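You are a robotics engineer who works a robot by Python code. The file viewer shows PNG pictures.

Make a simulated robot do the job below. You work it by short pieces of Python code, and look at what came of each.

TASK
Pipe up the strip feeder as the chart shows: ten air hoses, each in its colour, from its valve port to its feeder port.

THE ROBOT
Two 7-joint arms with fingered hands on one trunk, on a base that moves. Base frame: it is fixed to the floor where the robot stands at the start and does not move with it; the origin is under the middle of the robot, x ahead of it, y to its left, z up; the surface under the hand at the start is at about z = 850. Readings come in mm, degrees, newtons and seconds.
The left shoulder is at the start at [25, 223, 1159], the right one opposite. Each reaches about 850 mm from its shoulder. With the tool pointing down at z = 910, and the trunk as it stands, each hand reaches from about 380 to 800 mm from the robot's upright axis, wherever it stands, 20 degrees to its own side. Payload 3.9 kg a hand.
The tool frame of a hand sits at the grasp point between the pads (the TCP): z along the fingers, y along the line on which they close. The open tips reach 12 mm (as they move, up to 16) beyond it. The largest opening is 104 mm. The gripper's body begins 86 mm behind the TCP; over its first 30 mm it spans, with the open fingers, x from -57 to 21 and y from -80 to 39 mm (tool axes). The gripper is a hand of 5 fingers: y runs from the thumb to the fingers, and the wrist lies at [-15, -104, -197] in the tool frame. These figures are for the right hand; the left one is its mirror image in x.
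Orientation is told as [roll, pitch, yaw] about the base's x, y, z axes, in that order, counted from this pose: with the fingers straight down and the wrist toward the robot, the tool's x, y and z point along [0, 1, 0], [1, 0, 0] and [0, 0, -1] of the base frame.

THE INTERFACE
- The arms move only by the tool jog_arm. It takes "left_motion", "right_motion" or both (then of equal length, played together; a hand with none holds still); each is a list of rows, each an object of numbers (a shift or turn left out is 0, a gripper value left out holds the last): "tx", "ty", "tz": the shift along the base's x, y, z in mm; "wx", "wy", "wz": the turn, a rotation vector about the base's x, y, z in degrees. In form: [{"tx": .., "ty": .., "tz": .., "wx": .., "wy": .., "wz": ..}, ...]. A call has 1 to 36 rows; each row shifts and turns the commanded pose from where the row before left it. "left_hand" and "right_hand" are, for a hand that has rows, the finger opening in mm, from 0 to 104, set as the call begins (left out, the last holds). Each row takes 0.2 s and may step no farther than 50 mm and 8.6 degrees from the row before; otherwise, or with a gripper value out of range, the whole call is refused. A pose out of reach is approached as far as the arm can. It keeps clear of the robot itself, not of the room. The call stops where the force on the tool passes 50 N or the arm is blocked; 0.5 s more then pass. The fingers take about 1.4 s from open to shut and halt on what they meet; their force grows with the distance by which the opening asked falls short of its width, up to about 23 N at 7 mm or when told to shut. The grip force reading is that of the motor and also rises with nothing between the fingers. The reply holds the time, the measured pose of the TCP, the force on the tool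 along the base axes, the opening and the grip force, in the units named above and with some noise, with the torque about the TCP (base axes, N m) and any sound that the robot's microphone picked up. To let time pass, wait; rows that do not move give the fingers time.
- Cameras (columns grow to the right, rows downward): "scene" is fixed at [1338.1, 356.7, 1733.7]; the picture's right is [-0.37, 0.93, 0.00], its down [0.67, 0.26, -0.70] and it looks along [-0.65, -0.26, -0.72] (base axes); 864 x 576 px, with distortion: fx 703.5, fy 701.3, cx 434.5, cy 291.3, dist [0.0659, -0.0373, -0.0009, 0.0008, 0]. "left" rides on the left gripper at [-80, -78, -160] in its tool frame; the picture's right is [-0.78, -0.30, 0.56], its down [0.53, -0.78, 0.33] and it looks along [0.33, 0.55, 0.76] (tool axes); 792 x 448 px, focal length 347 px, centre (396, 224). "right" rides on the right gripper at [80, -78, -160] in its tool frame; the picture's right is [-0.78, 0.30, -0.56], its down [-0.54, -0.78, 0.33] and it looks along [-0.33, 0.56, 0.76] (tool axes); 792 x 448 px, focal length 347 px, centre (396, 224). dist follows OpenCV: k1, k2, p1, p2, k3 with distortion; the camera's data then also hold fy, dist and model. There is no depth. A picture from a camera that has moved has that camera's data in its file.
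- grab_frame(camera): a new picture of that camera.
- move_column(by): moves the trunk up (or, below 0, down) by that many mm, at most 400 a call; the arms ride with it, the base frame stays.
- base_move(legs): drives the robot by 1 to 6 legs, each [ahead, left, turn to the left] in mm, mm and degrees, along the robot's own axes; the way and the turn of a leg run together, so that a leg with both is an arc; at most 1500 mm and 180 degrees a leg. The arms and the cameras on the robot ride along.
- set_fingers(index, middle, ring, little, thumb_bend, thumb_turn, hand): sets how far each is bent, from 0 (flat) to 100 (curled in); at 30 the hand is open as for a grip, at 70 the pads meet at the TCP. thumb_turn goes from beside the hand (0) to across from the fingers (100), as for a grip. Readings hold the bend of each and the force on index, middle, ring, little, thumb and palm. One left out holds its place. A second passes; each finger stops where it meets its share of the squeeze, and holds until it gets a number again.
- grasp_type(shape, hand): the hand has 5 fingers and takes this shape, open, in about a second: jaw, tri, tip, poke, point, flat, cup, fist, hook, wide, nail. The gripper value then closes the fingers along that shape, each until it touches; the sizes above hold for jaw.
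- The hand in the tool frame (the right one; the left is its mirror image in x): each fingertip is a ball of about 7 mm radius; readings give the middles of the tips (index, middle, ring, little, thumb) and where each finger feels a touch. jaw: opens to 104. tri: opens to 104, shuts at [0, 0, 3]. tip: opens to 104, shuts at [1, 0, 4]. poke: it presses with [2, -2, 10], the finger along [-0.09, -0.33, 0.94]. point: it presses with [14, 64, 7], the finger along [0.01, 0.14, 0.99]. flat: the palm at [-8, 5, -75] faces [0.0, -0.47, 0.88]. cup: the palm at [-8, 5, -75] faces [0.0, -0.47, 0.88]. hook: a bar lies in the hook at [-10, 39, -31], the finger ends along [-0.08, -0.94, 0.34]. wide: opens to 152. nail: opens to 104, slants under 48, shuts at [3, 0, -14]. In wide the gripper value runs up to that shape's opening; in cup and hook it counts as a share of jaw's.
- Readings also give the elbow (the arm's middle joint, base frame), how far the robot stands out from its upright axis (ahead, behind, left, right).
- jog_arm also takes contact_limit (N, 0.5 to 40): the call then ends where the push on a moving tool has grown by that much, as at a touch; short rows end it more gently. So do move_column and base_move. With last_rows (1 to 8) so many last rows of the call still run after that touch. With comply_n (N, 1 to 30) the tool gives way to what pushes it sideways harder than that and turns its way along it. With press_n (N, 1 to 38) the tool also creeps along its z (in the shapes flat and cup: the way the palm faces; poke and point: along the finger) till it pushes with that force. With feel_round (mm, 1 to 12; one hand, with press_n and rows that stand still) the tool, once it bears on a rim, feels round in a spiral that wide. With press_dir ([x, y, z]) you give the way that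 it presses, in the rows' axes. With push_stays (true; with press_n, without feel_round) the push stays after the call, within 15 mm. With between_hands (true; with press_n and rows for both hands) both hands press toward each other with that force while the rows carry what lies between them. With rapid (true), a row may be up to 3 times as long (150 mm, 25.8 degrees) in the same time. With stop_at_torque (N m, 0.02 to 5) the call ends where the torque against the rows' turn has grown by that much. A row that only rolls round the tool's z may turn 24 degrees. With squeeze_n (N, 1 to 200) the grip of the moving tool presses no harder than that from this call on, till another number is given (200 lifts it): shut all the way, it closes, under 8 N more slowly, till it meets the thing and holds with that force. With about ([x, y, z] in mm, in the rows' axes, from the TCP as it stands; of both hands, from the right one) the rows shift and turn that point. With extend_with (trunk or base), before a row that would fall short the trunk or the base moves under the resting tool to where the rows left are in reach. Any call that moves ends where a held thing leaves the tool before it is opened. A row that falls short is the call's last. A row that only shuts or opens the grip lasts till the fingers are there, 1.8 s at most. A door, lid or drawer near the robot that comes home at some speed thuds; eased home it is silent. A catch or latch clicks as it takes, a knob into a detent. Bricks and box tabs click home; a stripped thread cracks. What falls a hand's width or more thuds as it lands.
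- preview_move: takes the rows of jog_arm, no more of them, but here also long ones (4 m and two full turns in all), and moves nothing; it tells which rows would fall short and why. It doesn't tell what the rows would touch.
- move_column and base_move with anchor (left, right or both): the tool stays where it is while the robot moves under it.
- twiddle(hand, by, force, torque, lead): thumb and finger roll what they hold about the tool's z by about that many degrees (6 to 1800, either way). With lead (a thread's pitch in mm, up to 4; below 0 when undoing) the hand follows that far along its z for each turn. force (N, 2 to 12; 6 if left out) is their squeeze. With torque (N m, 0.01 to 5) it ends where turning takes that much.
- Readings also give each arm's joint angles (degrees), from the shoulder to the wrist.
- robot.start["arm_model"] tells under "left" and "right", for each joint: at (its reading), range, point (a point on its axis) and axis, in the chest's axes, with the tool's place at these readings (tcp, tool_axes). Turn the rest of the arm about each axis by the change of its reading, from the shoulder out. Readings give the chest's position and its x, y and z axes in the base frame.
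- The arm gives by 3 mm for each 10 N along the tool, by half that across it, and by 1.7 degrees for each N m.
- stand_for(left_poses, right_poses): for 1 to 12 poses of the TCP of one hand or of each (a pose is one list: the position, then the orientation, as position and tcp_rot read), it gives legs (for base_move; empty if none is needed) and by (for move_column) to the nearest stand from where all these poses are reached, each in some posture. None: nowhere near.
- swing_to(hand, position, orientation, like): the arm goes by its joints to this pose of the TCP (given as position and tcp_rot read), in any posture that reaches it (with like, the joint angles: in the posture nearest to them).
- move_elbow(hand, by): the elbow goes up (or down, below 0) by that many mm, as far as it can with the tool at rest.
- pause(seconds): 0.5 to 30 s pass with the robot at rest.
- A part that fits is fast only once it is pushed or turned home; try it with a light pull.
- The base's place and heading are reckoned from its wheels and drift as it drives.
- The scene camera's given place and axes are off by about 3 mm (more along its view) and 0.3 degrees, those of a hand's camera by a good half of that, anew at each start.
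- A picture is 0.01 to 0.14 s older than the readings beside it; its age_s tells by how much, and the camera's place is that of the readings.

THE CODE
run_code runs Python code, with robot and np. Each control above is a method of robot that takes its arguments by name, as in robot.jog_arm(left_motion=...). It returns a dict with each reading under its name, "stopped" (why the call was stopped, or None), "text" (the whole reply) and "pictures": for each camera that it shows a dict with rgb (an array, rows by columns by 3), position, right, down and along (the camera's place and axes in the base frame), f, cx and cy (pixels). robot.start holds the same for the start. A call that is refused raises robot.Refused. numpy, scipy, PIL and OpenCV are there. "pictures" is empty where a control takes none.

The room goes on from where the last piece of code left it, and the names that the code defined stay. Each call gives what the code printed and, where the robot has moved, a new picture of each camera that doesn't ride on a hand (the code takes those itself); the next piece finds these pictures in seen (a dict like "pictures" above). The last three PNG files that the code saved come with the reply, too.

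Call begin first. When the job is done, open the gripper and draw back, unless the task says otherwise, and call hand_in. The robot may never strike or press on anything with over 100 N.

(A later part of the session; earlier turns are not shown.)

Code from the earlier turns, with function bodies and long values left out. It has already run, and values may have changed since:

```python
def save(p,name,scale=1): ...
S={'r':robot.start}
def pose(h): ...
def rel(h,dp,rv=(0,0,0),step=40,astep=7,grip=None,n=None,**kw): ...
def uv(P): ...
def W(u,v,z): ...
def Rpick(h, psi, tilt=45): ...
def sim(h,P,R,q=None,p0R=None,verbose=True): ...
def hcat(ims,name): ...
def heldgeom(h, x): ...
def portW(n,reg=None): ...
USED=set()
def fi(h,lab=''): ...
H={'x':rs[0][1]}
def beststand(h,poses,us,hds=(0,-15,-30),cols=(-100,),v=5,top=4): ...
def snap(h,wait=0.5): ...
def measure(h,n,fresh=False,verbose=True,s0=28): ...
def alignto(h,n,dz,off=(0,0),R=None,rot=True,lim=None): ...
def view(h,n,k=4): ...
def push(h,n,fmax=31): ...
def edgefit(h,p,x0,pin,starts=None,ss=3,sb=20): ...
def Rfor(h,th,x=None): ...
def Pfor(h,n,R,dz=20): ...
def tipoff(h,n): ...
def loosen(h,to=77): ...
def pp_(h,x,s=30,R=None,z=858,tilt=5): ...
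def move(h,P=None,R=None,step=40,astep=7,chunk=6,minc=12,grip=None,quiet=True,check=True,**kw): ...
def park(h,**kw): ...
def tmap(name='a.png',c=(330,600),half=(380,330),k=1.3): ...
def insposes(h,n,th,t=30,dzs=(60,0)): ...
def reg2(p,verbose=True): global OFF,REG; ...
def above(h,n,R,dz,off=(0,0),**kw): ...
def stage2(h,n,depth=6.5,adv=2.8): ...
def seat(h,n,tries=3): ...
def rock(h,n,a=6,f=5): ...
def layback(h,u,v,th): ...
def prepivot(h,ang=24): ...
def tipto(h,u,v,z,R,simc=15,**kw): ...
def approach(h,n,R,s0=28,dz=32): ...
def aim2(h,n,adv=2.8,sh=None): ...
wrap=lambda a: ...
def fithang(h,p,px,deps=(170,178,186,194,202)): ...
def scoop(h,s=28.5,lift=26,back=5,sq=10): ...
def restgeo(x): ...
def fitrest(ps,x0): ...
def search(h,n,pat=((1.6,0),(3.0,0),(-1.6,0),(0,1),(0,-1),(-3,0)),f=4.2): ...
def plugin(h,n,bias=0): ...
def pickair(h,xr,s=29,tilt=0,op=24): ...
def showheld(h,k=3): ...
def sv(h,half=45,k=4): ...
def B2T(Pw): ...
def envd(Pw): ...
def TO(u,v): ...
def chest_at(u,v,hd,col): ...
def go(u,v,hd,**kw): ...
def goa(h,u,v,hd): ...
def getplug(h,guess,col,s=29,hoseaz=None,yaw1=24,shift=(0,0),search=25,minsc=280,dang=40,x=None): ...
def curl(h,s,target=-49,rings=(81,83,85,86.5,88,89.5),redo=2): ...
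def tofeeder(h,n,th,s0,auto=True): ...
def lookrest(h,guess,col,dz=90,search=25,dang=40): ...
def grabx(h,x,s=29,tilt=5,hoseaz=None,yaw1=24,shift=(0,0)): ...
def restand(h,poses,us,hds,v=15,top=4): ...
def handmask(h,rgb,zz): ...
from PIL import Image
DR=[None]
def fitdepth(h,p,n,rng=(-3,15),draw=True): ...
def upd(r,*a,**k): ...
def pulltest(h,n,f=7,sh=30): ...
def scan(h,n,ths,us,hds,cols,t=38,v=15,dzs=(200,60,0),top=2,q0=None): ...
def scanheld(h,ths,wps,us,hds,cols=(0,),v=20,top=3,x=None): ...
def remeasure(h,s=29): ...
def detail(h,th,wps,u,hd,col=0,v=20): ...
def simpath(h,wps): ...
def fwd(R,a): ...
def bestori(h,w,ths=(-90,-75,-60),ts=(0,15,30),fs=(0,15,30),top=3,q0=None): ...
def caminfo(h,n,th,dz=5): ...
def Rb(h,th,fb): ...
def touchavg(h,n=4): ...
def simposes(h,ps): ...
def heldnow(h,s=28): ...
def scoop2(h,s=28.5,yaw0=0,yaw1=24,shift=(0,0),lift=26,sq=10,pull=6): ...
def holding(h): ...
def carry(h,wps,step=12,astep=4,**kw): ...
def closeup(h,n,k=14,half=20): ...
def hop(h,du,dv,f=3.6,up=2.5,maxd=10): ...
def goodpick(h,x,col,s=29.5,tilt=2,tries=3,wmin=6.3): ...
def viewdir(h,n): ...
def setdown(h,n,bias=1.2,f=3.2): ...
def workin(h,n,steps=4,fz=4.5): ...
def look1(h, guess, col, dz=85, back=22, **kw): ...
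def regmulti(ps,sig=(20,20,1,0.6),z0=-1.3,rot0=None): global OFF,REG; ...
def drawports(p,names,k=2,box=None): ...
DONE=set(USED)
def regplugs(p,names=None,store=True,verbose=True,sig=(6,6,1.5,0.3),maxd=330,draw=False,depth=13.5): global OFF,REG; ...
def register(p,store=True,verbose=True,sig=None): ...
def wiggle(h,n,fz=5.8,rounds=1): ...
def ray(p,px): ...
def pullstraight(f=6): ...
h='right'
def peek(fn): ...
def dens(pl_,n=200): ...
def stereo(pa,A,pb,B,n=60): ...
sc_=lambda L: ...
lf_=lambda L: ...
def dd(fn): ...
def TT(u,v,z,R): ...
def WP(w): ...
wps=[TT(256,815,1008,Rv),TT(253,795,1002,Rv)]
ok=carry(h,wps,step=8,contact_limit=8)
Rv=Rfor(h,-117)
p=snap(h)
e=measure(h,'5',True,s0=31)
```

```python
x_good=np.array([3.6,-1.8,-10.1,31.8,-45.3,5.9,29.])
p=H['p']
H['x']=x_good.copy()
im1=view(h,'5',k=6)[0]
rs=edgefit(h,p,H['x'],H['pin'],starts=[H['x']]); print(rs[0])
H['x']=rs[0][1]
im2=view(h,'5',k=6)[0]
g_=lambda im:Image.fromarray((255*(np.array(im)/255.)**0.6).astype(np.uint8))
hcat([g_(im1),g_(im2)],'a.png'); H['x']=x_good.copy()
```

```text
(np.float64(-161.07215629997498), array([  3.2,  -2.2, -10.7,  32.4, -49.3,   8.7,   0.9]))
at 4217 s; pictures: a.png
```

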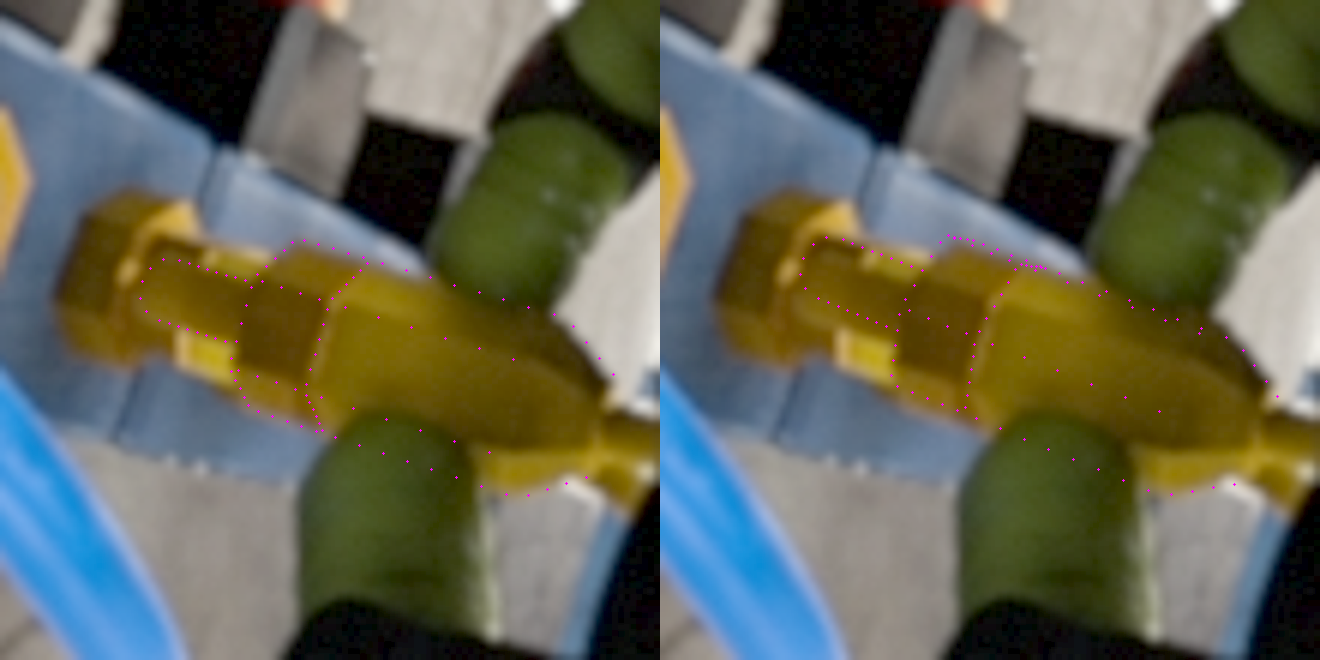

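```python
def measure0(h,n,reg=True):
    p=snap(h)
    if reg: register(p,verbose=True)
    H['p']=p; P,R=p['tool']; tip,a,_=heldgeom(h,H['x'])
    e=uv(P+R@tip-portW(n)); au=np.degrees(uv(R@a)[:2]); print('tip-port',e,'lean',au); return e,au
H['x']=x_good.copy()
Rv=Rfor(h,-123)
print(sim(h,Pfor(h,'5',Rv,8),Rv))
above(h,'5',Rv,9,(-1.5,-0.5),step=5,check=False,contact_limit=5)
e,au=measure0(h,'5'); print(S['r']['right_force'],S['r']['right_joint angles'])
hcat([g_(view(h,'5',k=6)[0])]+closeup(h,'5',k=12,half=27)[:1],'a.png'); save(H['p'],'b.png')
```

```text
sim err 0 marg 18 (70, 'cam', 'valves') [ 101.   39. -111.   35. -124.   96. -144.]
(array([ 100.7,   38.9, -111.1,   34.8, -123.9,   96.4, -143.7]), np.float64(1.2710574864626038e-13), (70, 'cam', 'valves'))
reg [-52.4 -13.4  -1.4  -4.8] ['3', '4', '5'] med res 0.06
tip-port [-0.9 -1.3  7.5] lean [0.1 0. ]
[0.0, -0.2, 0.0] [97.5, 40.5, -99.6, 36.3, -133.2, 99.1, -145.3]
at 4222 s; pictures: scene, a.png, b.png
```

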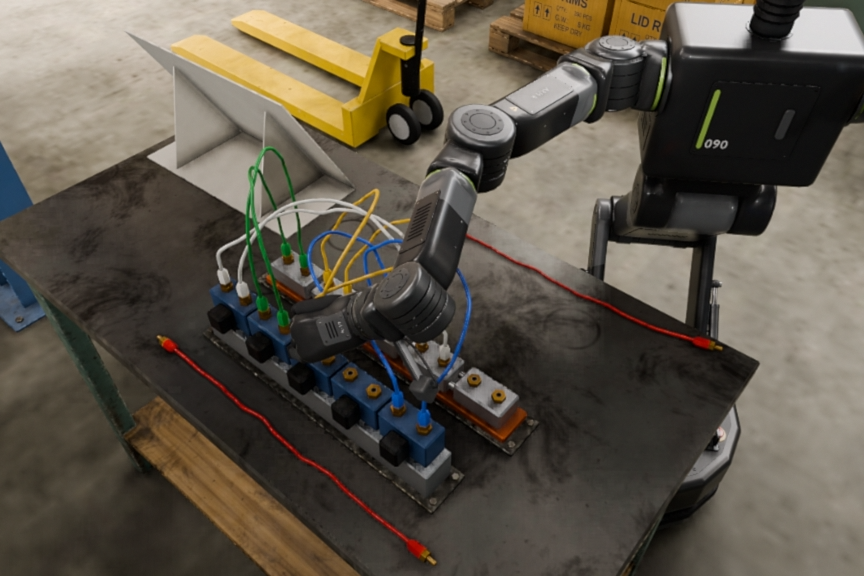

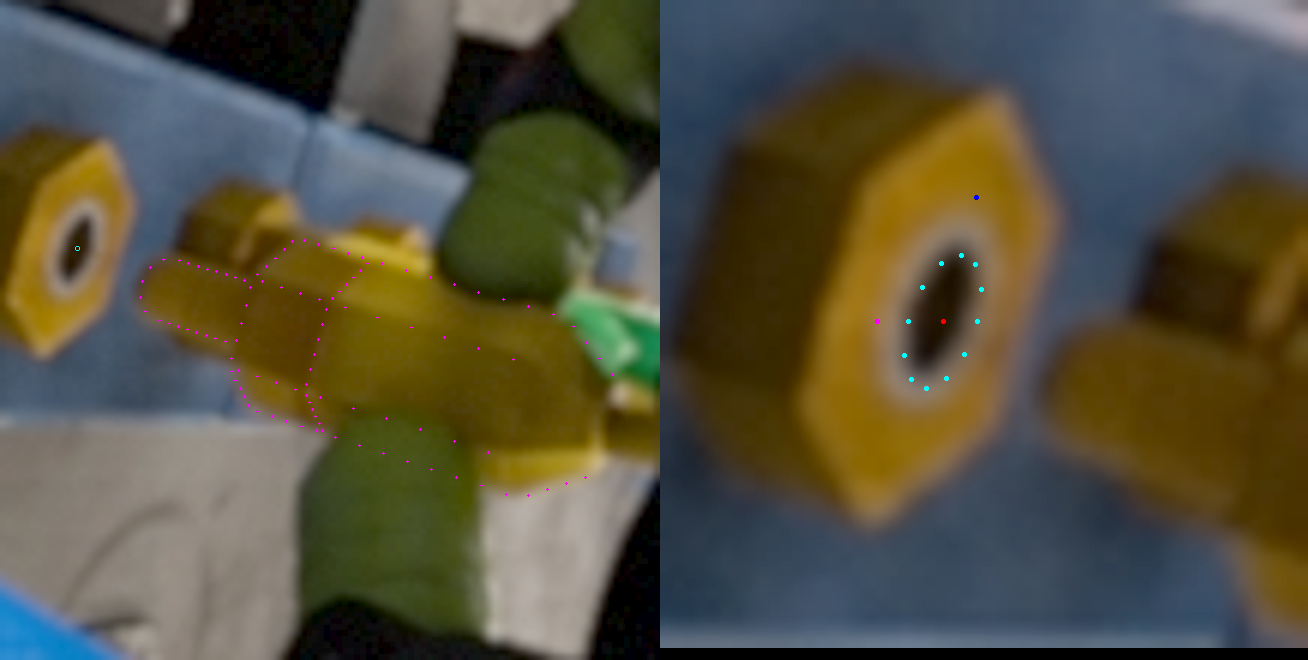

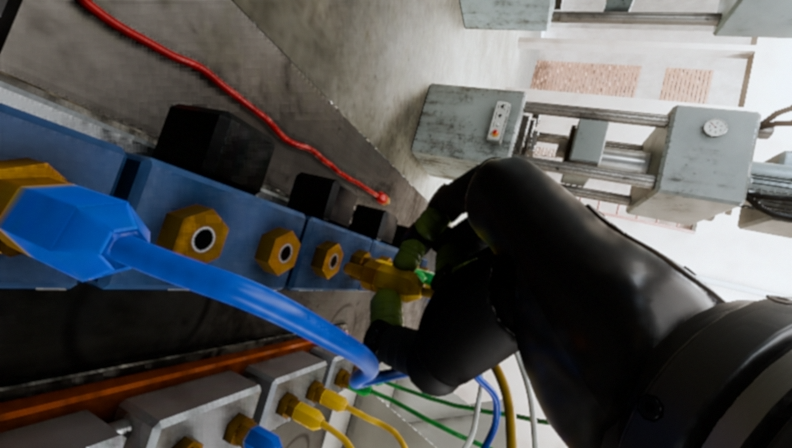

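```python
_measure=measure
NOFIT=[False]
def measure(h,n,fresh=False,verbose=True,s0=28):
    if NOFIT[0]:
        e,au=measure0(h,n); return e,au,200.
    return _measure(h,n,fresh,verbose,s0)
NOFIT[0]=True
d=setdown(h,'5',bias=2.3); print(d)
```

```text
reg [-51.9 -12.8  -2.9  -4.7] ['3', '4', '5'] med res 0.10
tip-port [-1.9 -0.7  6.3] lean [0.1 0.1]
reg [-51.4 -13.   -2.   -4.8] ['3', '4', '5'] med res 0.07
tip-port [-2.5  0.5  3.9] lean [ 0.1 -0.1]
went down 12.0 from 3.9 [-0.2  0.3  3.4]
regplugs [-52.3 -14.   -3.4  -4.7] {'2': 191, '6': 122, '7': 91, '8': 96, 'G': 218} {'3': [0.2, -0.1], '4': [-0.1, 0.2]}
5 depth 4.3 lean -0.6 score 145
 [75.0, 100.0, 86.0, 86.0, 50.0, 100.0] idx [  3.1   9.8 -12.8] mid [ -7.8  -2.1 -58.5] th [  4.1 -14.2 -11. ] ff [8.7, 0.0, 0.1, 0.0, 8.1, 0.0] [[3.2, 4.6, -10.1], None, None, None, [3.5, -9.7, -11.0]] None
4.336750570209803
at 4242 s; pictures: scene, a.png
```

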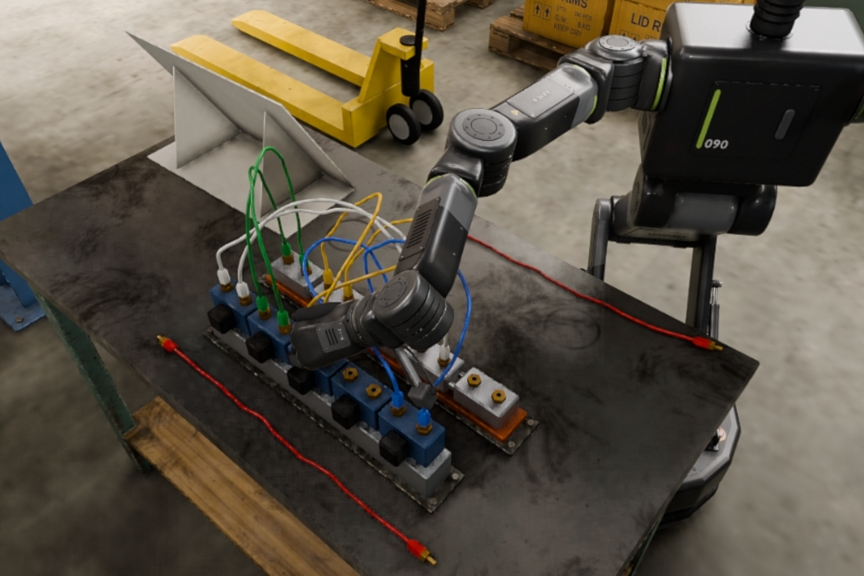

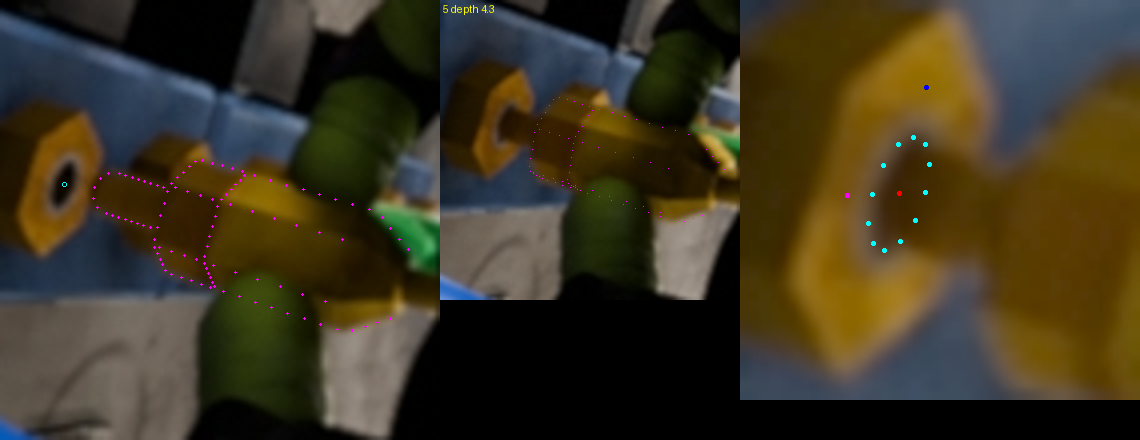

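```python
d=wiggle(h,'5',fz=6.3); print(d); fi(h)
e,au=measure0(h,'5',reg=False)
```

```text
[0.1 0.5 4.8] 9.2 8.2
   [-0.5  0.4  3.3] 8.9 8.3
   [0.7 0.9 4. ] 9.6 8.1
   [-0.4 -0.3  5.3] 8.5 8.8
   [-0.2  0.9  6.1] 9.9 8.3
   [0.4 0.8 6.3] 9.8 8.4
regplugs [-51.6 -14.7  -2.3  -4.9] {'2': 194, '6': 105, '7': 75, '8': 98, 'G': 214} {'3': [0.2, -0.2], '4': [-0.2, 0.1]}
5 depth 7.2 lean 0.1 score 140
7.224078386099409
 [75.0, 100.0, 86.0, 86.0, 50.0, 100.0] idx [  3.5   9.7 -14. ] mid [ -7.8  -2.1 -58.5] th [  4.4 -15.  -11.4] ff [9.9, 0.1, 0.1, 0.0, 8.3, 0.0] [[3.4, 5.1, -11.0], None, None, None, [2.6, -8.9, -10.9]] None
tip-port [-1.2 -0.1 -9.3] lean [0.2 0.2]
at 4255 s; pictures: scene, b.png
```

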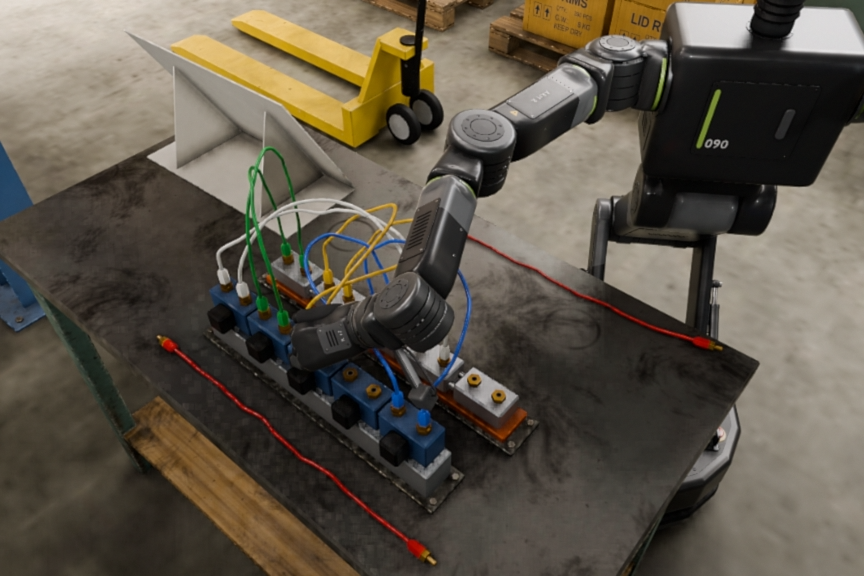

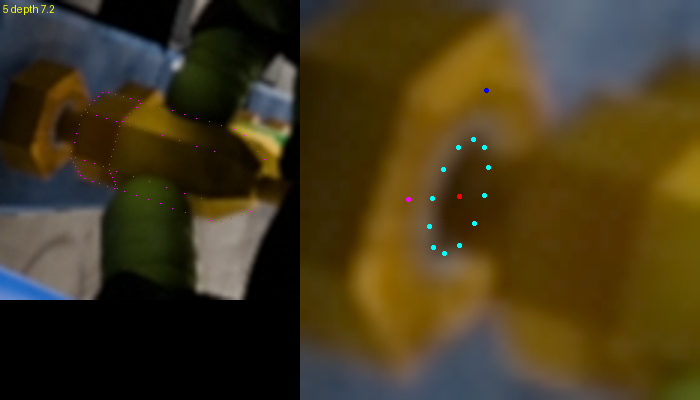

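```python
for fn in (loosen,stage2,aim2,seat,push): dd(fn)
loosen(h); fi(h); print(S['r']['right_force'])
p=snap(h); DR[0]=(1,10); d,im=fitdepth(h,p,'5'); hcat([g_(im)],'a.png')
```

```text
loosen 
S 'r' [] h '_bend' + [] =b 
b 2 [] to 3 + COMPARE_OPbool(>) JIF_FALSEto L1 
setf h <code object <lambda> at 0x7f358ba751b0, file "code99", line 4> MAKE_FUNCTION 3 to, to ('n', 'ring', 'little') CALL_KW5 
S 'r' [] =r print 'loosened' r, h '_bend' + [] r, h '_fingertips' + [] 2 [] r, h '_finger forces' + [] CALL4 RETURNNone
stage2 
jog h mkrows (0, 0, 2.5) (0, 0, 0) 1 ('n',) CALL_KW3 200 ('squeeze_n',) CALL_KW3 
upd robot .set_fingers|self h 52 97 ('hand', 'thumb_bend', 'thumb_turn') CALL_KW3 CALL1 
rel h (0, 0, 9) 3 ('step',) CALL_KW3 
setf h <code object <lambda> at 0x7f358ba74110, file "<string>", line 5> MAKE_FUNCTION 3 58 ('n', 'index') CALL_KW4 
snap h CALL1 =p register p False ('verbose',) CALL_KW2 p 'tool' [] UNPACK_SEQUENCE2 =_=P, R R None None bSLICE2 1 bTUPLE2 [] =yy np .cross|self yy ez CALL2 =ax_, ax_ np .linalg .norm|self ax_ CALL1 /= =ax_ Rot .from_rotvec|self ax_ UNARY_NEGATIVE np .arcsin|self yy 2 [] CALL1 * CALL1 .as_matrix|self CALL0 R @ =Rl 
relto h, p np .array|self -5.2 sx h CALL1 * YO 3.0 adv - bLIST3 CALL1 portW n CALL1 0 0 41.5 depth - bLIST3 + Rl 4 ('step',) CALL_KW6 
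aim2 h, n adv CALL3 RETURN_VALUE
aim2 
sh JIF_NOT_NONEto L1 SH h [] JUMP_FORWARDto L2 sh =sh 
snap h CALL1 =p register p False ('verbose',) CALL_KW2 fitdepth h, p n CALL3 UNPACK_SEQUENCE2 =_=d, im p 'tool' [] UNPACK_SEQUENCE2 =_=P, R 
uv P, R np .array|self -5.2 sx h CALL1 * YO 3.0 adv - bLIST3 CALL1 @ + portW n CALL1 - CALL1 0 0 sh, d - bLIST3 - =e print 'pinch error' e CALL2 
0.8 np .linalg .norm|self e CALL1 SWAP2 COPY2 COMPARE_OPbool(<) JIF_FALSEto L3 28 COMPARE_OPbool(<) JIF_FALSEto L7 JUMP_FORWARDto L4 
d, im bTUPLE2 RETURN_VALUE 
jog h, e 2 [] -4 COMPARE_OPbool(<) JIF_FALSEto L5 mkrows 0 0 e 2 [] UNARY_NEGATIVE bTUPLE3 (0, 0, 0) 4 CALL3 mkrows W e 0 [] e 1 [] 0 CALL3 UNARY_NEGATIVE (0, 0, 0) 3 CALL3 + JUMP_FORWARDto L6 mkrows W e CALL_FUNCTION_EX0 UNARY_NEGATIVE (0, 0, 0) 3 CALL3 bMAP0 bLIST1 + CALL2 
d, im bTUPLE2 RETURN_VALUE
seat 
SH h [] =sh 2.8 =adv 
range tries CALL1 GET_ITER FOR_ITERto L7 =k 
push h, n CALL2 =ok snap h CALL1 =p 
ok TO_BOOL JIF_TRUEto L2 S 'r' [] h '_fingertips' + [] 0 [] 1 [] 16 COMPARE_OPbool(<) JIF_FALSEto L2 upd robot .set_fingers|self h 57 54 98 ('hand', 'index', 'thumb_bend', 'thumb_turn') CALL_KW4 CALL1 snap h CALL1 =p 
register p False ('verbose',) CALL_KW2 fitdepth h, p n CALL3 UNPACK_SEQUENCE2 =_=d, im 
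ok TO_BOOL JIF_TRUEto L3 d 12.8 COMPARE_OPbool(>) JIF_TRUEto L3 d 3 COMPARE_OPbool(<) JIF_TRUEto L3 k, tries 1 - COMPARE_OPbool(==) JIF_FALSEto L4 JUMP_FORWARDto L8 
H .get|self 'wclose' 20 CALL2 22 COMPARE_OPbool(>) JIF_FALSEto L5 sh 2 += =sh JUMP_FORWARDto L6 
H .get|self 'wclose' 20 CALL2 14 COMPARE_OPbool(<) JIF_FALSEto L6 adv 1.5 += =adv, sh 1 -= =sh 
aim2 h, n adv, sh CALL4 aim2 h, n adv, sh CALL4 JUMP_BACKWARDto L1 
END_FOR 
CHECKok CHECKd CHECKim bTUPLE3 RETURN_VALUE
push 
mF h CALL1 =F0 
range 3 CALL1 GET_ITER FOR_ITERto L4 =i 
upd robot .set_fingers|self h 76 76 ('hand', 'index', 'thumb_bend') CALL_KW3 CALL1 =r 
r, h '_finger forces' + [] 4 [] 9 COMPARE_OPbool(>) JIF_TRUEto L2 JUMP_BACKWARDto L1 r, h '_finger forces' + [] 0 [] 4 COMPARE_OPbool(>) JIF_TRUEto L3 JUMP_BACKWARDto L1 JUMP_FORWARDto L5 
END_FOR 
np .array|self CHECKr h '_fingertips' + [] CALL1 =ft, ft 0 [] 1 [] ft 4 [] 1 [] - H 'wclose' =SUBSCR print 'closed %.1f' H 'wclose' [] % r, h '_finger forces' + [] CALL2 
r, h '_finger forces' + [] 4 [] 4 COMPARE_OPbool(>) JIF_FALSEto L6 r, h '_finger forces' + [] 0 [] 2 COMPARE_OPbool(>) JIF_TRUEto L7 print 'no hold' CALL1 RETURNFalse 
mF h 4 CALL2 F0 - =F S 'r' [] h '_position' + [] 2 [] =z0 bLIST0 =log False =ok 0 =down 
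range 26 CALL1 GET_ITER EXTENDED_ARG1 FOR_ITERto L15 =i 
np .linalg .norm|self F None 2 BINARY_SLICE CALL1 =lat, F 2 [] fmax COMPARE_OPbool(>) JIF_TRUEto L9 lat 2.5 COMPARE_OPbool(>) JIF_FALSEto L10 F 2 [] 12 COMPARE_OPbool(>) JIF_FALSEto L10 0 JUMP_FORWARDto L12 F 2 [] 16 COMPARE_OPbool(<) JIF_FALSEto L11 3.5 JUMP_FORWARDto L12 2.0 =dz, down dz += =down 
jog h mkrows np .r_ np .clip|self F None 2 BINARY_SLICE 0.45 * -2 2 CALL3 dz UNARY_NEGATIVE bTUPLE2 [] (0, 0, 0) 1 ('n',) CALL_KW3 bMAP0 bLIST1 4 * + CALL2 =r np .array|self r, h '_mean force' + [] CALL1 F0 - =F, log .append|self '%.0f/%.0f' F 2 [] np .linalg .norm|self F None 2 BINARY_SLICE CALL1 bTUPLE2 % CALL1 
snd r CALL1 TO_BOOL JIF_FALSEto L13 print snd r CALL1 CALL1 True =ok JUMP_FORWARDto L16 
r 'stopped' [] TO_BOOL JIF_TRUEto L14 r, h '_position' + [] 2 [] z0 13 - COMPARE_OPbool(<) JIF_TRUEto L14 EXTENDED_ARG1 JUMP_BACKWARDto L8 JUMP_FORWARDto L16 
END_FOR 
print 'push' ' ' .join|self log CALL1 'dz %.1f' S 'r' [] h '_position' + [] 2 [] z0 - % ok CALL4 
range 3 CALL1 GET_ITER FOR_ITERto L19 =i 
F 2 [] 3 COMPARE_OPbool(<) JIF_FALSEto L18 JUMP_FORWARDto L20 
jog h mkrows np .r_ np .clip|self F None 2 BINARY_SLICE 0.3 * -2 2 CALL3 min 12 F 2 [] 0.6 * CALL2 bTUPLE2 [] (0, 0, 0) 3 CALL3 bMAP0 bLIST1 3 * + CALL2 =r np .array|self r, h '_mean force' + [] CALL1 F0 - =F JUMP_BACKWARDto L17 
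END_FOR 
upd robot .set_fingers|self h 57 54 98 ('hand', 'index', 'thumb_bend', 'thumb_turn') CALL_KW4 CALL1 
ok TO_BOOL JIF_FALSEto L21 USED .add|self n CALL1 
ok RETURN_VALUE
loosened [75.0, 100.0, 80.0, 80.0, 50.0, 100.0] [-25.2, -9.7, -20.1] [9.6, 0.0, 0.1, 0.1, 8.6, 0.1]
 [75.0, 100.0, 80.0, 80.0, 50.0, 100.0] idx [  3.5   9.7 -14. ] mid [ -7.8  -2.1 -58.5] th [  4.4 -15.  -11.4] ff [9.6, 0.0, 0.1, 0.1, 8.6, 0.1] [[3.3, 5.8, -10.7], None, None, None, [2.7, -9.3, -10.7]] None
[1.1, -0.7, 5.5]
5 depth 7.3 lean 0.5 score 138
at 4260 s; pictures: scene, a.png
```

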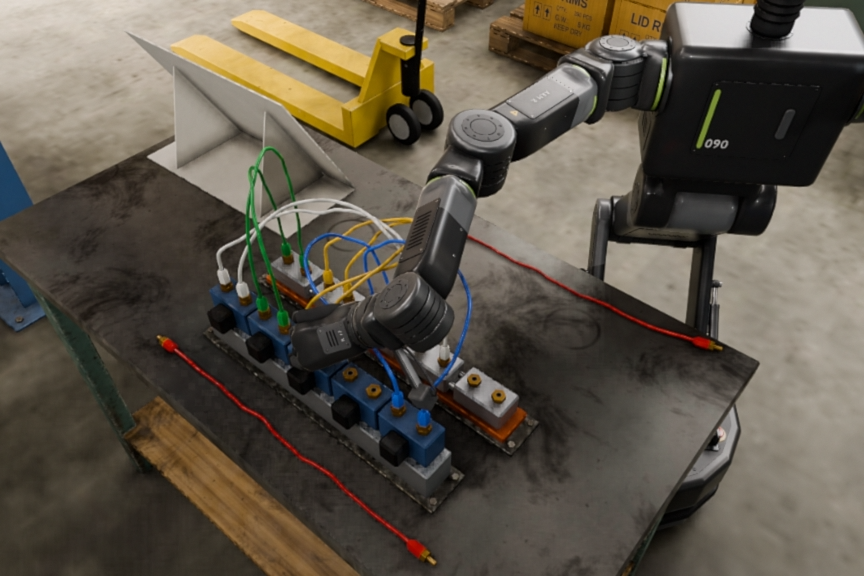

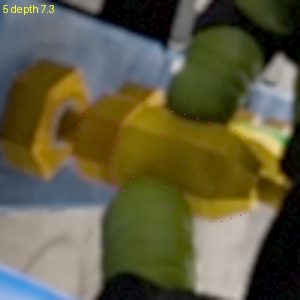

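```python
for t_ in (72,66):
    r=upd(robot.set_fingers(hand=h,ring=t_,little=t_+2)); r=upd(robot.pause(seconds=0.6)); print(r['right_bend'],r['right_finger forces'],r['right_force'],r['right_fingertips'][2:4])
p=snap(h); d,im=fitdepth(h,p,'5')
if d>6:
    d2,im=stage2(h,'5',7); hcat([g_(im)],'a.png'); save(snap(h),'b.png')
```

```text
[75.0, 100.0, 76.0, 78.0, 50.0, 100.0] [9.6, 0.0, 0.0, 0.1, 8.6, 0.0] [0.7, -0.7, 6.2] [[-26.2, -3.9, -12.9], [-36.0, -4.7, -23.8]]
[74.0, 100.0, 72.0, 74.0, 100.0, 100.0] [10.8, 0.1, 0.0, 0.0, 11.4, 0.0] [-0.5, 0.1, 6.0] [[-27.0, 6.4, -5.3], [-39.0, 2.7, -19.4]]
5 depth 7.3 lean -4.6 score 131
5 depth 7.7 lean 0.8 score 189
pinch error [-0.1 -0.4 -1.4]
at 4281 s; pictures: scene, a.png, b.png
```

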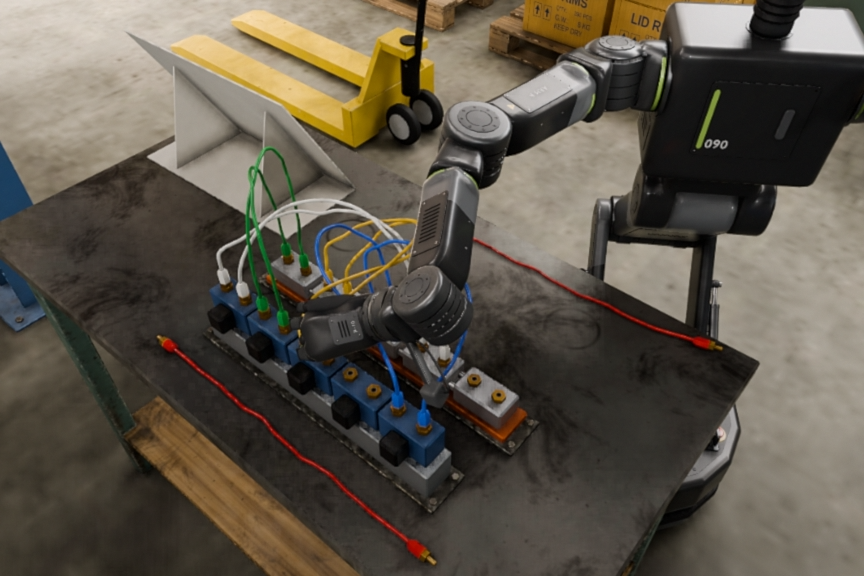

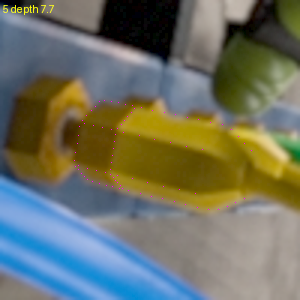

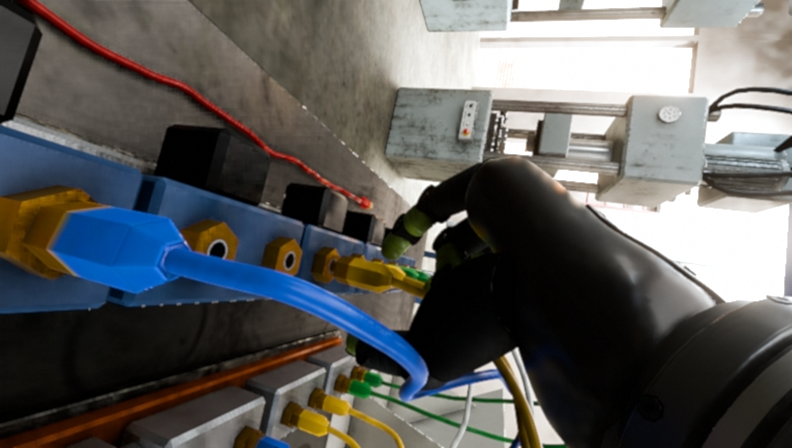

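```python
DR[0]=(4,15)
d,im=aim2(h,'5')
ok,d,im=seat(h,'5'); print(ok,d)
hcat([g_(im)],'a.png'); save(snap(h),'b.png')
```

```text
5 depth 7.5 lean 1.2 score 192
pinch error [ 0.  -0.3 -0.8]
closed 23.2 [11.4, 0.0, 0.0, 0.1, 13.1, 0.1]
push 7/1 10/1 13/0 5/0 dz -14.1 False
5 depth 10.9 lean 1.4 score 189
5 depth 10.8 lean 1.1 score 195
pinch error [-0.7 -1.6 -9.2]
5 depth 11.0 lean 0.0 score 181
pinch error [0.3 0.5 1. ]
closed 19.8 [9.7, 0.0, 0.0, 0.0, 11.1, 0.1]
   [sound] ['heard: snap']
['heard: snap']
push 8/0 10/1 dz -4.0 True
5 depth 13.5 lean -1.5 score 205
True 13.545286793977871
at 4318 s; pictures: scene, a.png, b.png
```

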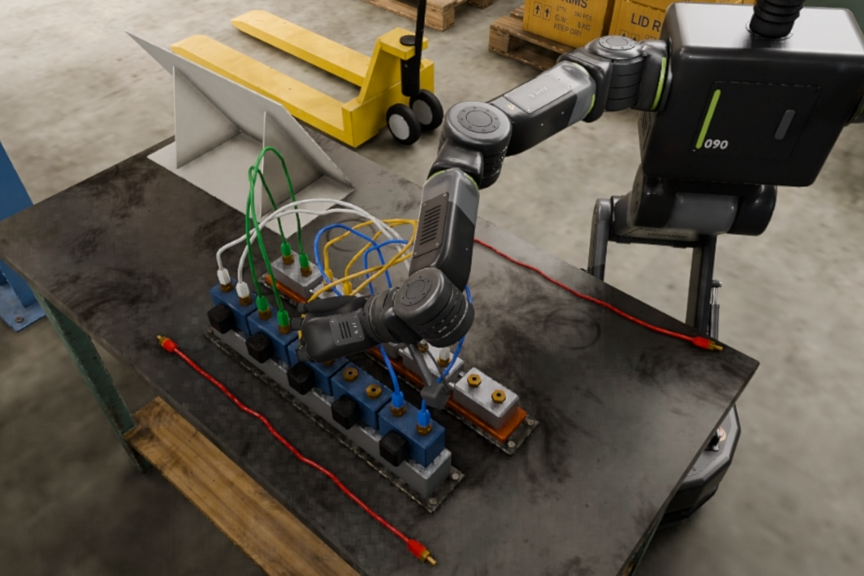

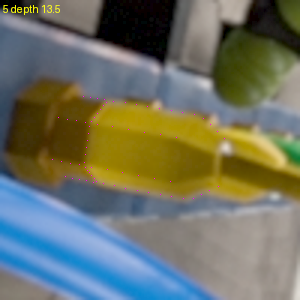

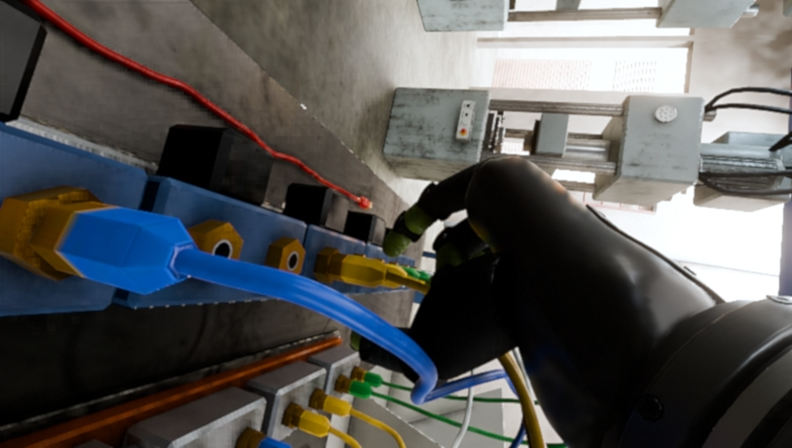

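```python
DR[0]=None; DONE.add('5'); USED.add('5'); NOFIT[0]=False
r=rel(h,np.array([0,0,12.]),step=6,contact_limit=8); print(r['stopped'])
r=upd(robot.set_fingers(ring=52,little=52,hand=h)); r=upd(robot.pause(seconds=1))
print(r['right_bend'],r['right_finger forces'],r['right_force'])
r=rel(h,W(25,5,55)-W(0,0,0),step=12,contact_limit=8); print(r['stopped'],r['right_force'],r['right_joint angles'])
save(snap(h),'b.png')
```

```text
None
[56.0, 100.0, 52.0, 52.0, 55.0, 99.0] [0.0, 0.0, 0.1, 0.0, 0.1, 0.0] [-0.7, 0.6, 0.3]
None [0.4, 0.3, -0.1] [103.7, 35.6, -102.0, 35.0, -136.3, 103.1, -144.9]
at 4328 s; pictures: scene, b.png
```

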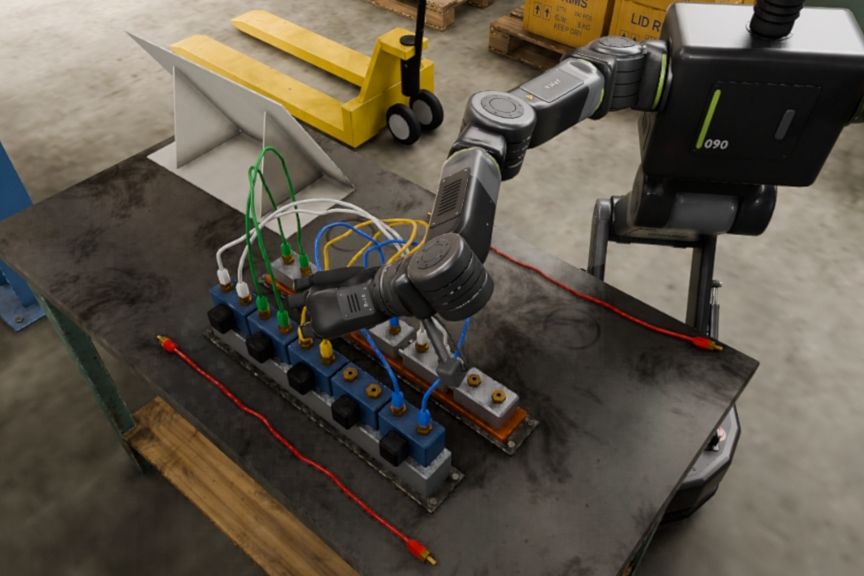

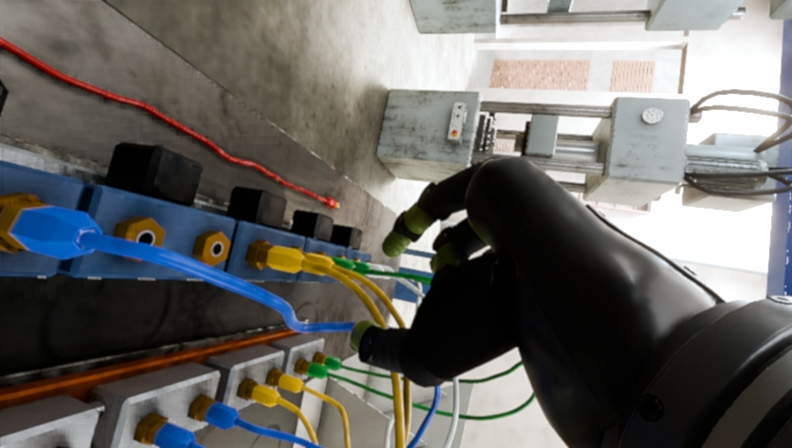

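```python
P,R=pose(h)
r=move(h,P+W(20,-15,90)-W(0,0,0),fwd(Rpick(h,-112,28),6),step=15,contact_limit=8); print(S['r']['right_force'],S['r']['right_joint angles'])
r=upd(robot.grasp_type(shape='nail',hand=h))
P,R=pose(h)
move(h,P+W(40,-200,40)-W(0,0,0),fwd(Rpick(h,-90,10),12),step=25)
print(B2T(pose(h)[0]),S['r']['right_joint angles'])
pr=snap(h); save(pr,'b.png')
tmap()
```

```text
[0.7, -1.0, -0.3] [117.1, 51.2, -96.2, 65.0, -132.0, 102.8, -137.5]
[ 318.9  563.  1204.4] [126.8, 76.9, -79.9, 121.9, -112.7, 111.5, -125.6]
at 4341 s; pictures: scene, b.png, a.png
```

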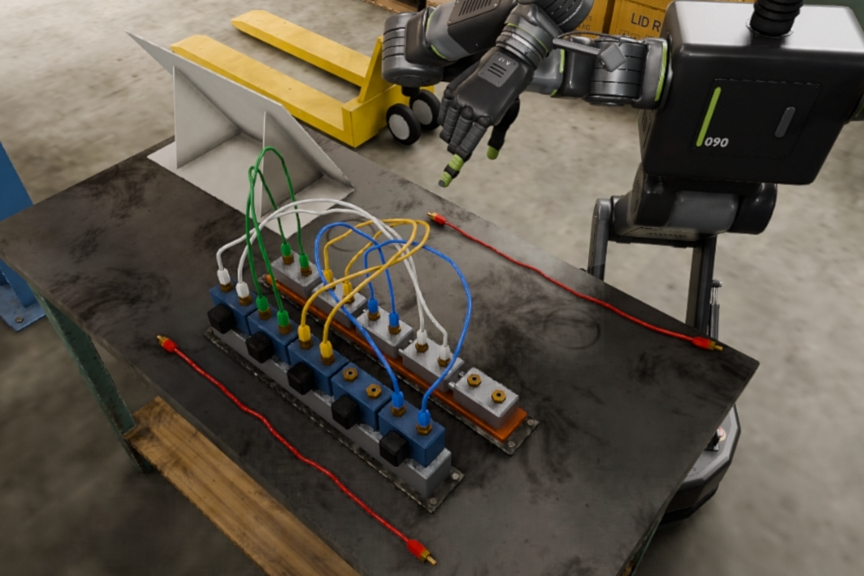

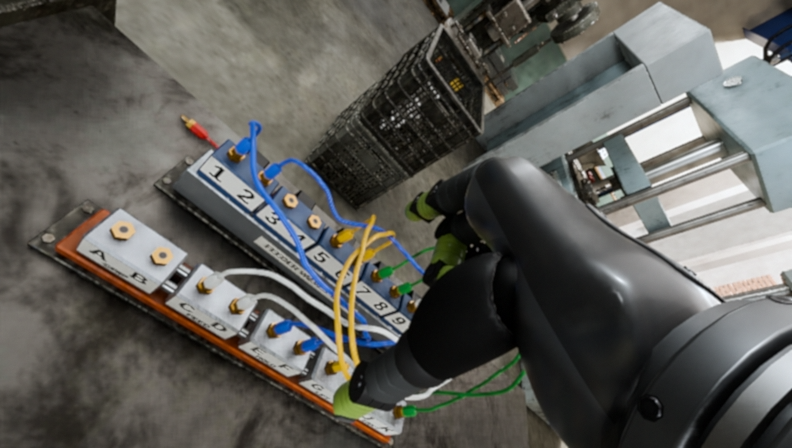

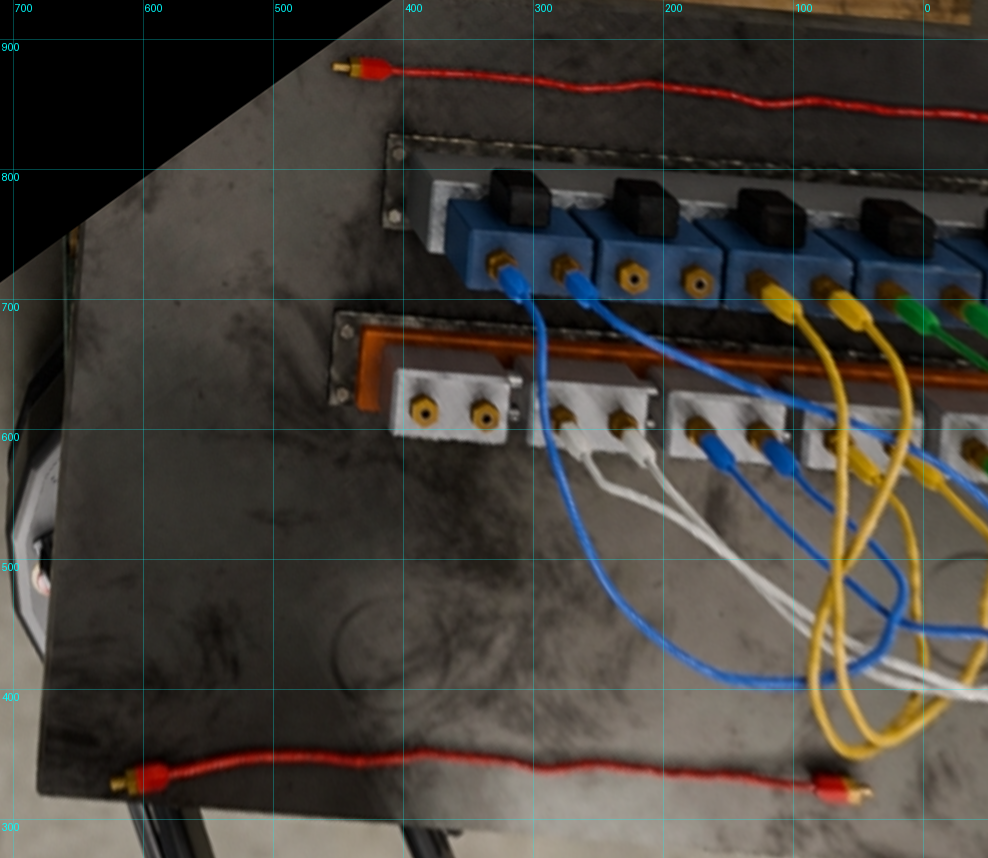

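```python
qL=np.array(S['r']['left_joint angles']); print(qL)
for n in ('4','3'):
    print('valve',n)
    scan('left',n,ths=(125,140,150),us=(-150,-50,50,150,250),hds=(-25,-35,-45,-60,-75),cols=(0,),t=42,v=20,dzs=(120,0),top=3)
print('B'); scan('right','B',ths=(-55,-72),us=(400,500,600,700),hds=(0,15,30),cols=(0,-100),t=42,v=15,dzs=(60,0),top=3)
```

```text
[108.7  88.6 -61.8 134.9  72.3 -74.9  48.5]
valve 4
theta 125
   (21.1, -50, -75, 0, [48.0, 120.0, -94.0, 63.0, 76.0, -74.0, 54.0], (56, 'cam', 'valves'))
   (21.0, 50, -75, 0, [22.0, 119.0, -76.0, 70.0, 87.0, -76.0, 64.0], (62, 'cam', 'valves'))
   (20.8, 150, -75, 0, [1.0, 118.0, -54.0, 71.0, 93.0, -82.0, 69.0], (59, 'cam', 'valves'))
theta 140
   (19.6, 50, -75, 0, [11.0, 113.0, -71.0, 55.0, 99.0, -84.0, 63.0], (68, 'cam', 'valves'))
   (14.7, -50, -75, 0, [42.0, 111.0, -94.0, 45.0, 88.0, -81.0, 53.0], (64, 'cam', 'valves'))
   (6.1, 150, -75, 0, [-10.0, 113.0, -46.0, 56.0, 101.0, -92.0, 70.0], (65, 'cam', 'valves'))
theta 150
   (10.2, 50, -75, 0, [6.0, 107.0, -66.0, 42.0, 103.0, -92.0, 62.0], (68, 'palm', 'valves'))
   (-58.3, 50, -45, 0, [90.0, 51.0, -81.0, 19.0, 33.0, -113.0, 52.0], (71, 'cam', 'valves'))
   (-67.5, -50, -45, 0, [91.0, 52.0, -63.0, 2.0, 11.0, -98.0, 40.0], (70, 'cam', 'valves'))
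valve 3
theta 125
   (21.8, -50, -75, 0, [64.0, 122.0, -99.0, 57.0, 66.0, -76.0, 46.0], (58, 'cam', 'valves'))
   (21.2, 150, -75, 0, [10.0, 118.0, -64.0, 72.0, 90.0, -79.0, 67.0], (54, 'cam', 'valves'))
   (20.9, 50, -75, 0, [32.0, 119.0, -85.0, 68.0, 83.0, -74.0, 60.0], (54, 'cam', 'valves'))
theta 140
   (20.7, 50, -75, 0, [23.0, 112.0, -81.0, 52.0, 96.0, -82.0, 59.0], (65, 'cam', 'valves'))
   (16.9, 150, -75, 0, [-1.0, 113.0, -57.0, 57.0, 101.0, -88.0, 67.0], (62, 'cam', 'valves'))
   (5.5, -50, -60, 0, [30.0, 69.0, 43.0, 38.0, -37.0, -99.0, 18.0], (62, 'cam', 'valves'))
theta 150
   (9.0, 150, -75, 0, [-9.0, 108.0, -50.0, 44.0, 105.0, -96.0, 66.0], (67, 'palm', 'valves'))
   (4.7, 50, -75, 0, [21.0, 105.0, -79.0, 37.0, 99.0, -91.0, 57.0], (66, 'palm', 'valves'))
   (-4.4, 50, -60, 0, [69.0, 79.0, -55.0, 31.0, 26.0, -112.0, 48.0], (67, 'palm', 'valves'))
B
theta -55
   (27.7, 400, 15, -100, [124.0, 27.0, -115.0, 100.0, -126.0, 75.0, -138.0], (66, 'palm', 'feeder'))
   (27.1, 400, 15, 0, [105.0, 23.0, -120.0, 91.0, -137.0, 68.0, -131.0], (67, 'palm', 'feeder'))
   (26.8, 400, 30, -100, [124.0, 50.0, -113.0, 114.0, -131.0, 86.0, -138.0], (66, 'palm', 'feeder'))
theta -72
   (29.7, 500, 0, -100, [123.0, 14.0, -115.0, 88.0, -121.0, 76.0, -136.0], (66, 'palm', 'feeder'))
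   (27.9, 400, 15, -100, [124.0, 18.0, -117.0, 91.0, -119.0, 86.0, -128.0], (63, 'palm', 'feeder'))
   (27.7, 500, 15, -100, [125.0, 36.0, -116.0, 104.0, -126.0, 86.0, -132.0], (67, 'palm', 'feeder'))
at 4341 s; pictures: none, as the robot has not moved
```

```python
h='right'
g=np.array([622,327,99.])
print(B2T(W(622,327,857)),B2T(W(40,322,857)))
Pp,Rp=pp_(h,g,29.5,tilt=2)
pk=[(Pp+np.array([0,0,90]),Rp),(Pp,Rp),(Pp+np.array([0,0,30]),Rpick(h,-81+24,5)),(W(500,430,950),Rpick(h,-70,20))]
for v_ in (-80,-160):
    print(v_); beststand(h,pk,us=(450,550,650),hds=(0,15,30),cols=(0,),v=v_,top=3)
park(h)
```

```text
[643.1 305.1 858.7] [ 62.6 347.7 858.7]
-80
(np.float64(27.8), 550, 0, 0, array([ 108.,   17., -110.,  106., -124.,   73., -113.]))
(np.float64(25.9), 450, 15, 0, array([ 109.,   16., -112.,  104., -120.,   80., -102.]))
(np.float64(22.6), 450, 30, 0, array([ 110.,   35., -113.,  117., -122.,   88.,  -96.]))
-160
(np.float64(30.6), 450, 15, 0, array([ 105.,   17., -110.,   88., -121.,   73., -116.]))
(np.float64(30.3), 550, 0, 0, array([ 105.,   14., -110.,   87., -121.,   65., -126.]))
(np.float64(28.9), 450, 30, 0, array([ 105.,   38., -110.,  103., -125.,   81., -110.]))
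at 4345 s; pictures: scene
```

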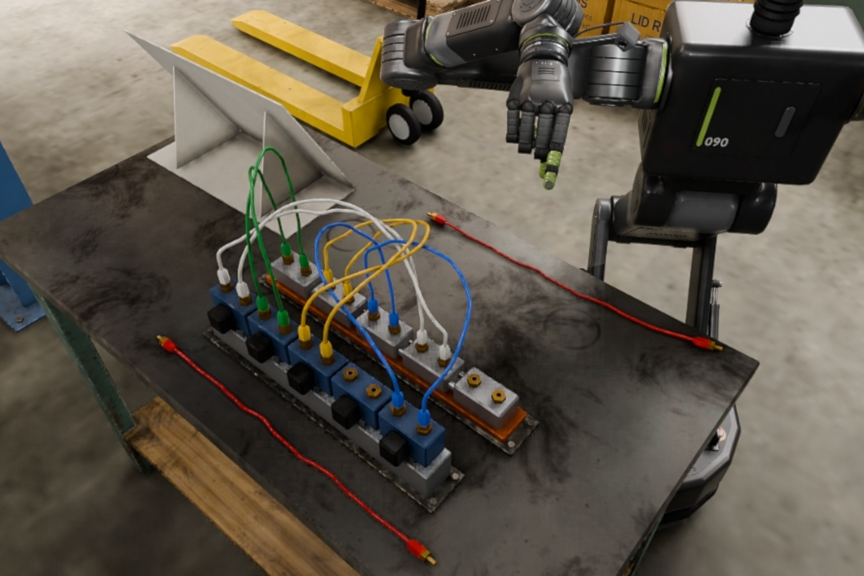

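```python
allp=pk+insposes(h,'B',-62,t=43,dzs=(60,0))
for v_ in (-60,-100):
    print(v_); beststand(h,allp,us=(400,450,500,550),hds=(5,15,25),cols=(0,),v=v_,top=3)
```

```text
-60
(np.float64(25.8), 400, 25, 0, array([ 103.,   31., -119.,   80., -135.,   69., -135.]))
(np.float64(24.2), 450, 25, 0, array([ 103.,   39., -118.,   87., -139.,   68., -136.]))
(np.float64(24.1), 450, 15, 0, array([ 103.,   23., -120.,   75., -134.,   62., -139.]))
-100
(np.float64(26.2), 400, 25, 0, array([ 101.,   28., -119.,   69., -133.,   63., -140.]))
(np.float64(25.5), 450, 25, 0, array([ 102.,   36., -119.,   76., -136.,   62., -141.]))
(np.float64(21.1), 450, 15, 0, array([ 100.,   19., -120.,   62., -130.,   56., -146.]))
at 4345 s; pictures: none, as the robot has not moved
```

```python
go(450,-90,22)
Pp,Rp=pp_(h,g,29.5,tilt=2)
print(sim(h,Pp+np.array([0,0,200]),Rp))
move(h,Pp+np.array([0,0,200]),Rp)
x,xr=lookrest(h,g,'red')
print(x,xr,S['r']['right_joint angles']); save(H['p'] if False else snap(h),'b.png')
```

```text
drive clearance (161, 'right', 'elbow', 'chart') (161, 'right', 'elbow', 'chart')
base u,v [456.8 -80.6] head -0.9
sim err 0 marg 7 (257, 'elbow', 'chart') [ 119.   14. -101.  110. -103.   88.  -77.]
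(array([ 119. ,   14.5, -100.6,  109.6, -103.3,   87.8,  -77.4]), np.float64(2.0507499257379623e-13), (257, 'elbow', 'chart'))
[(222, [627.0, 329.0, 97.0, 13.0, 12.0]), (222, [627.0, 329.0, 97.0, 13.0, 12.0]), (222, [627.0, 329.0, 97.0, 13.0, 12.0])]
flat [626.9 328.5  99.8] 796 rest [626.9 329.2  96.8  13.4  11.6]
[626.9 328.5  99.8] [626.9 329.2  96.8  13.4  11.6] [98.8, 21.8, -98.1, 113.3, -123.7, 89.5, -77.9]
at 4362 s; pictures: scene, a.png, b.png
```

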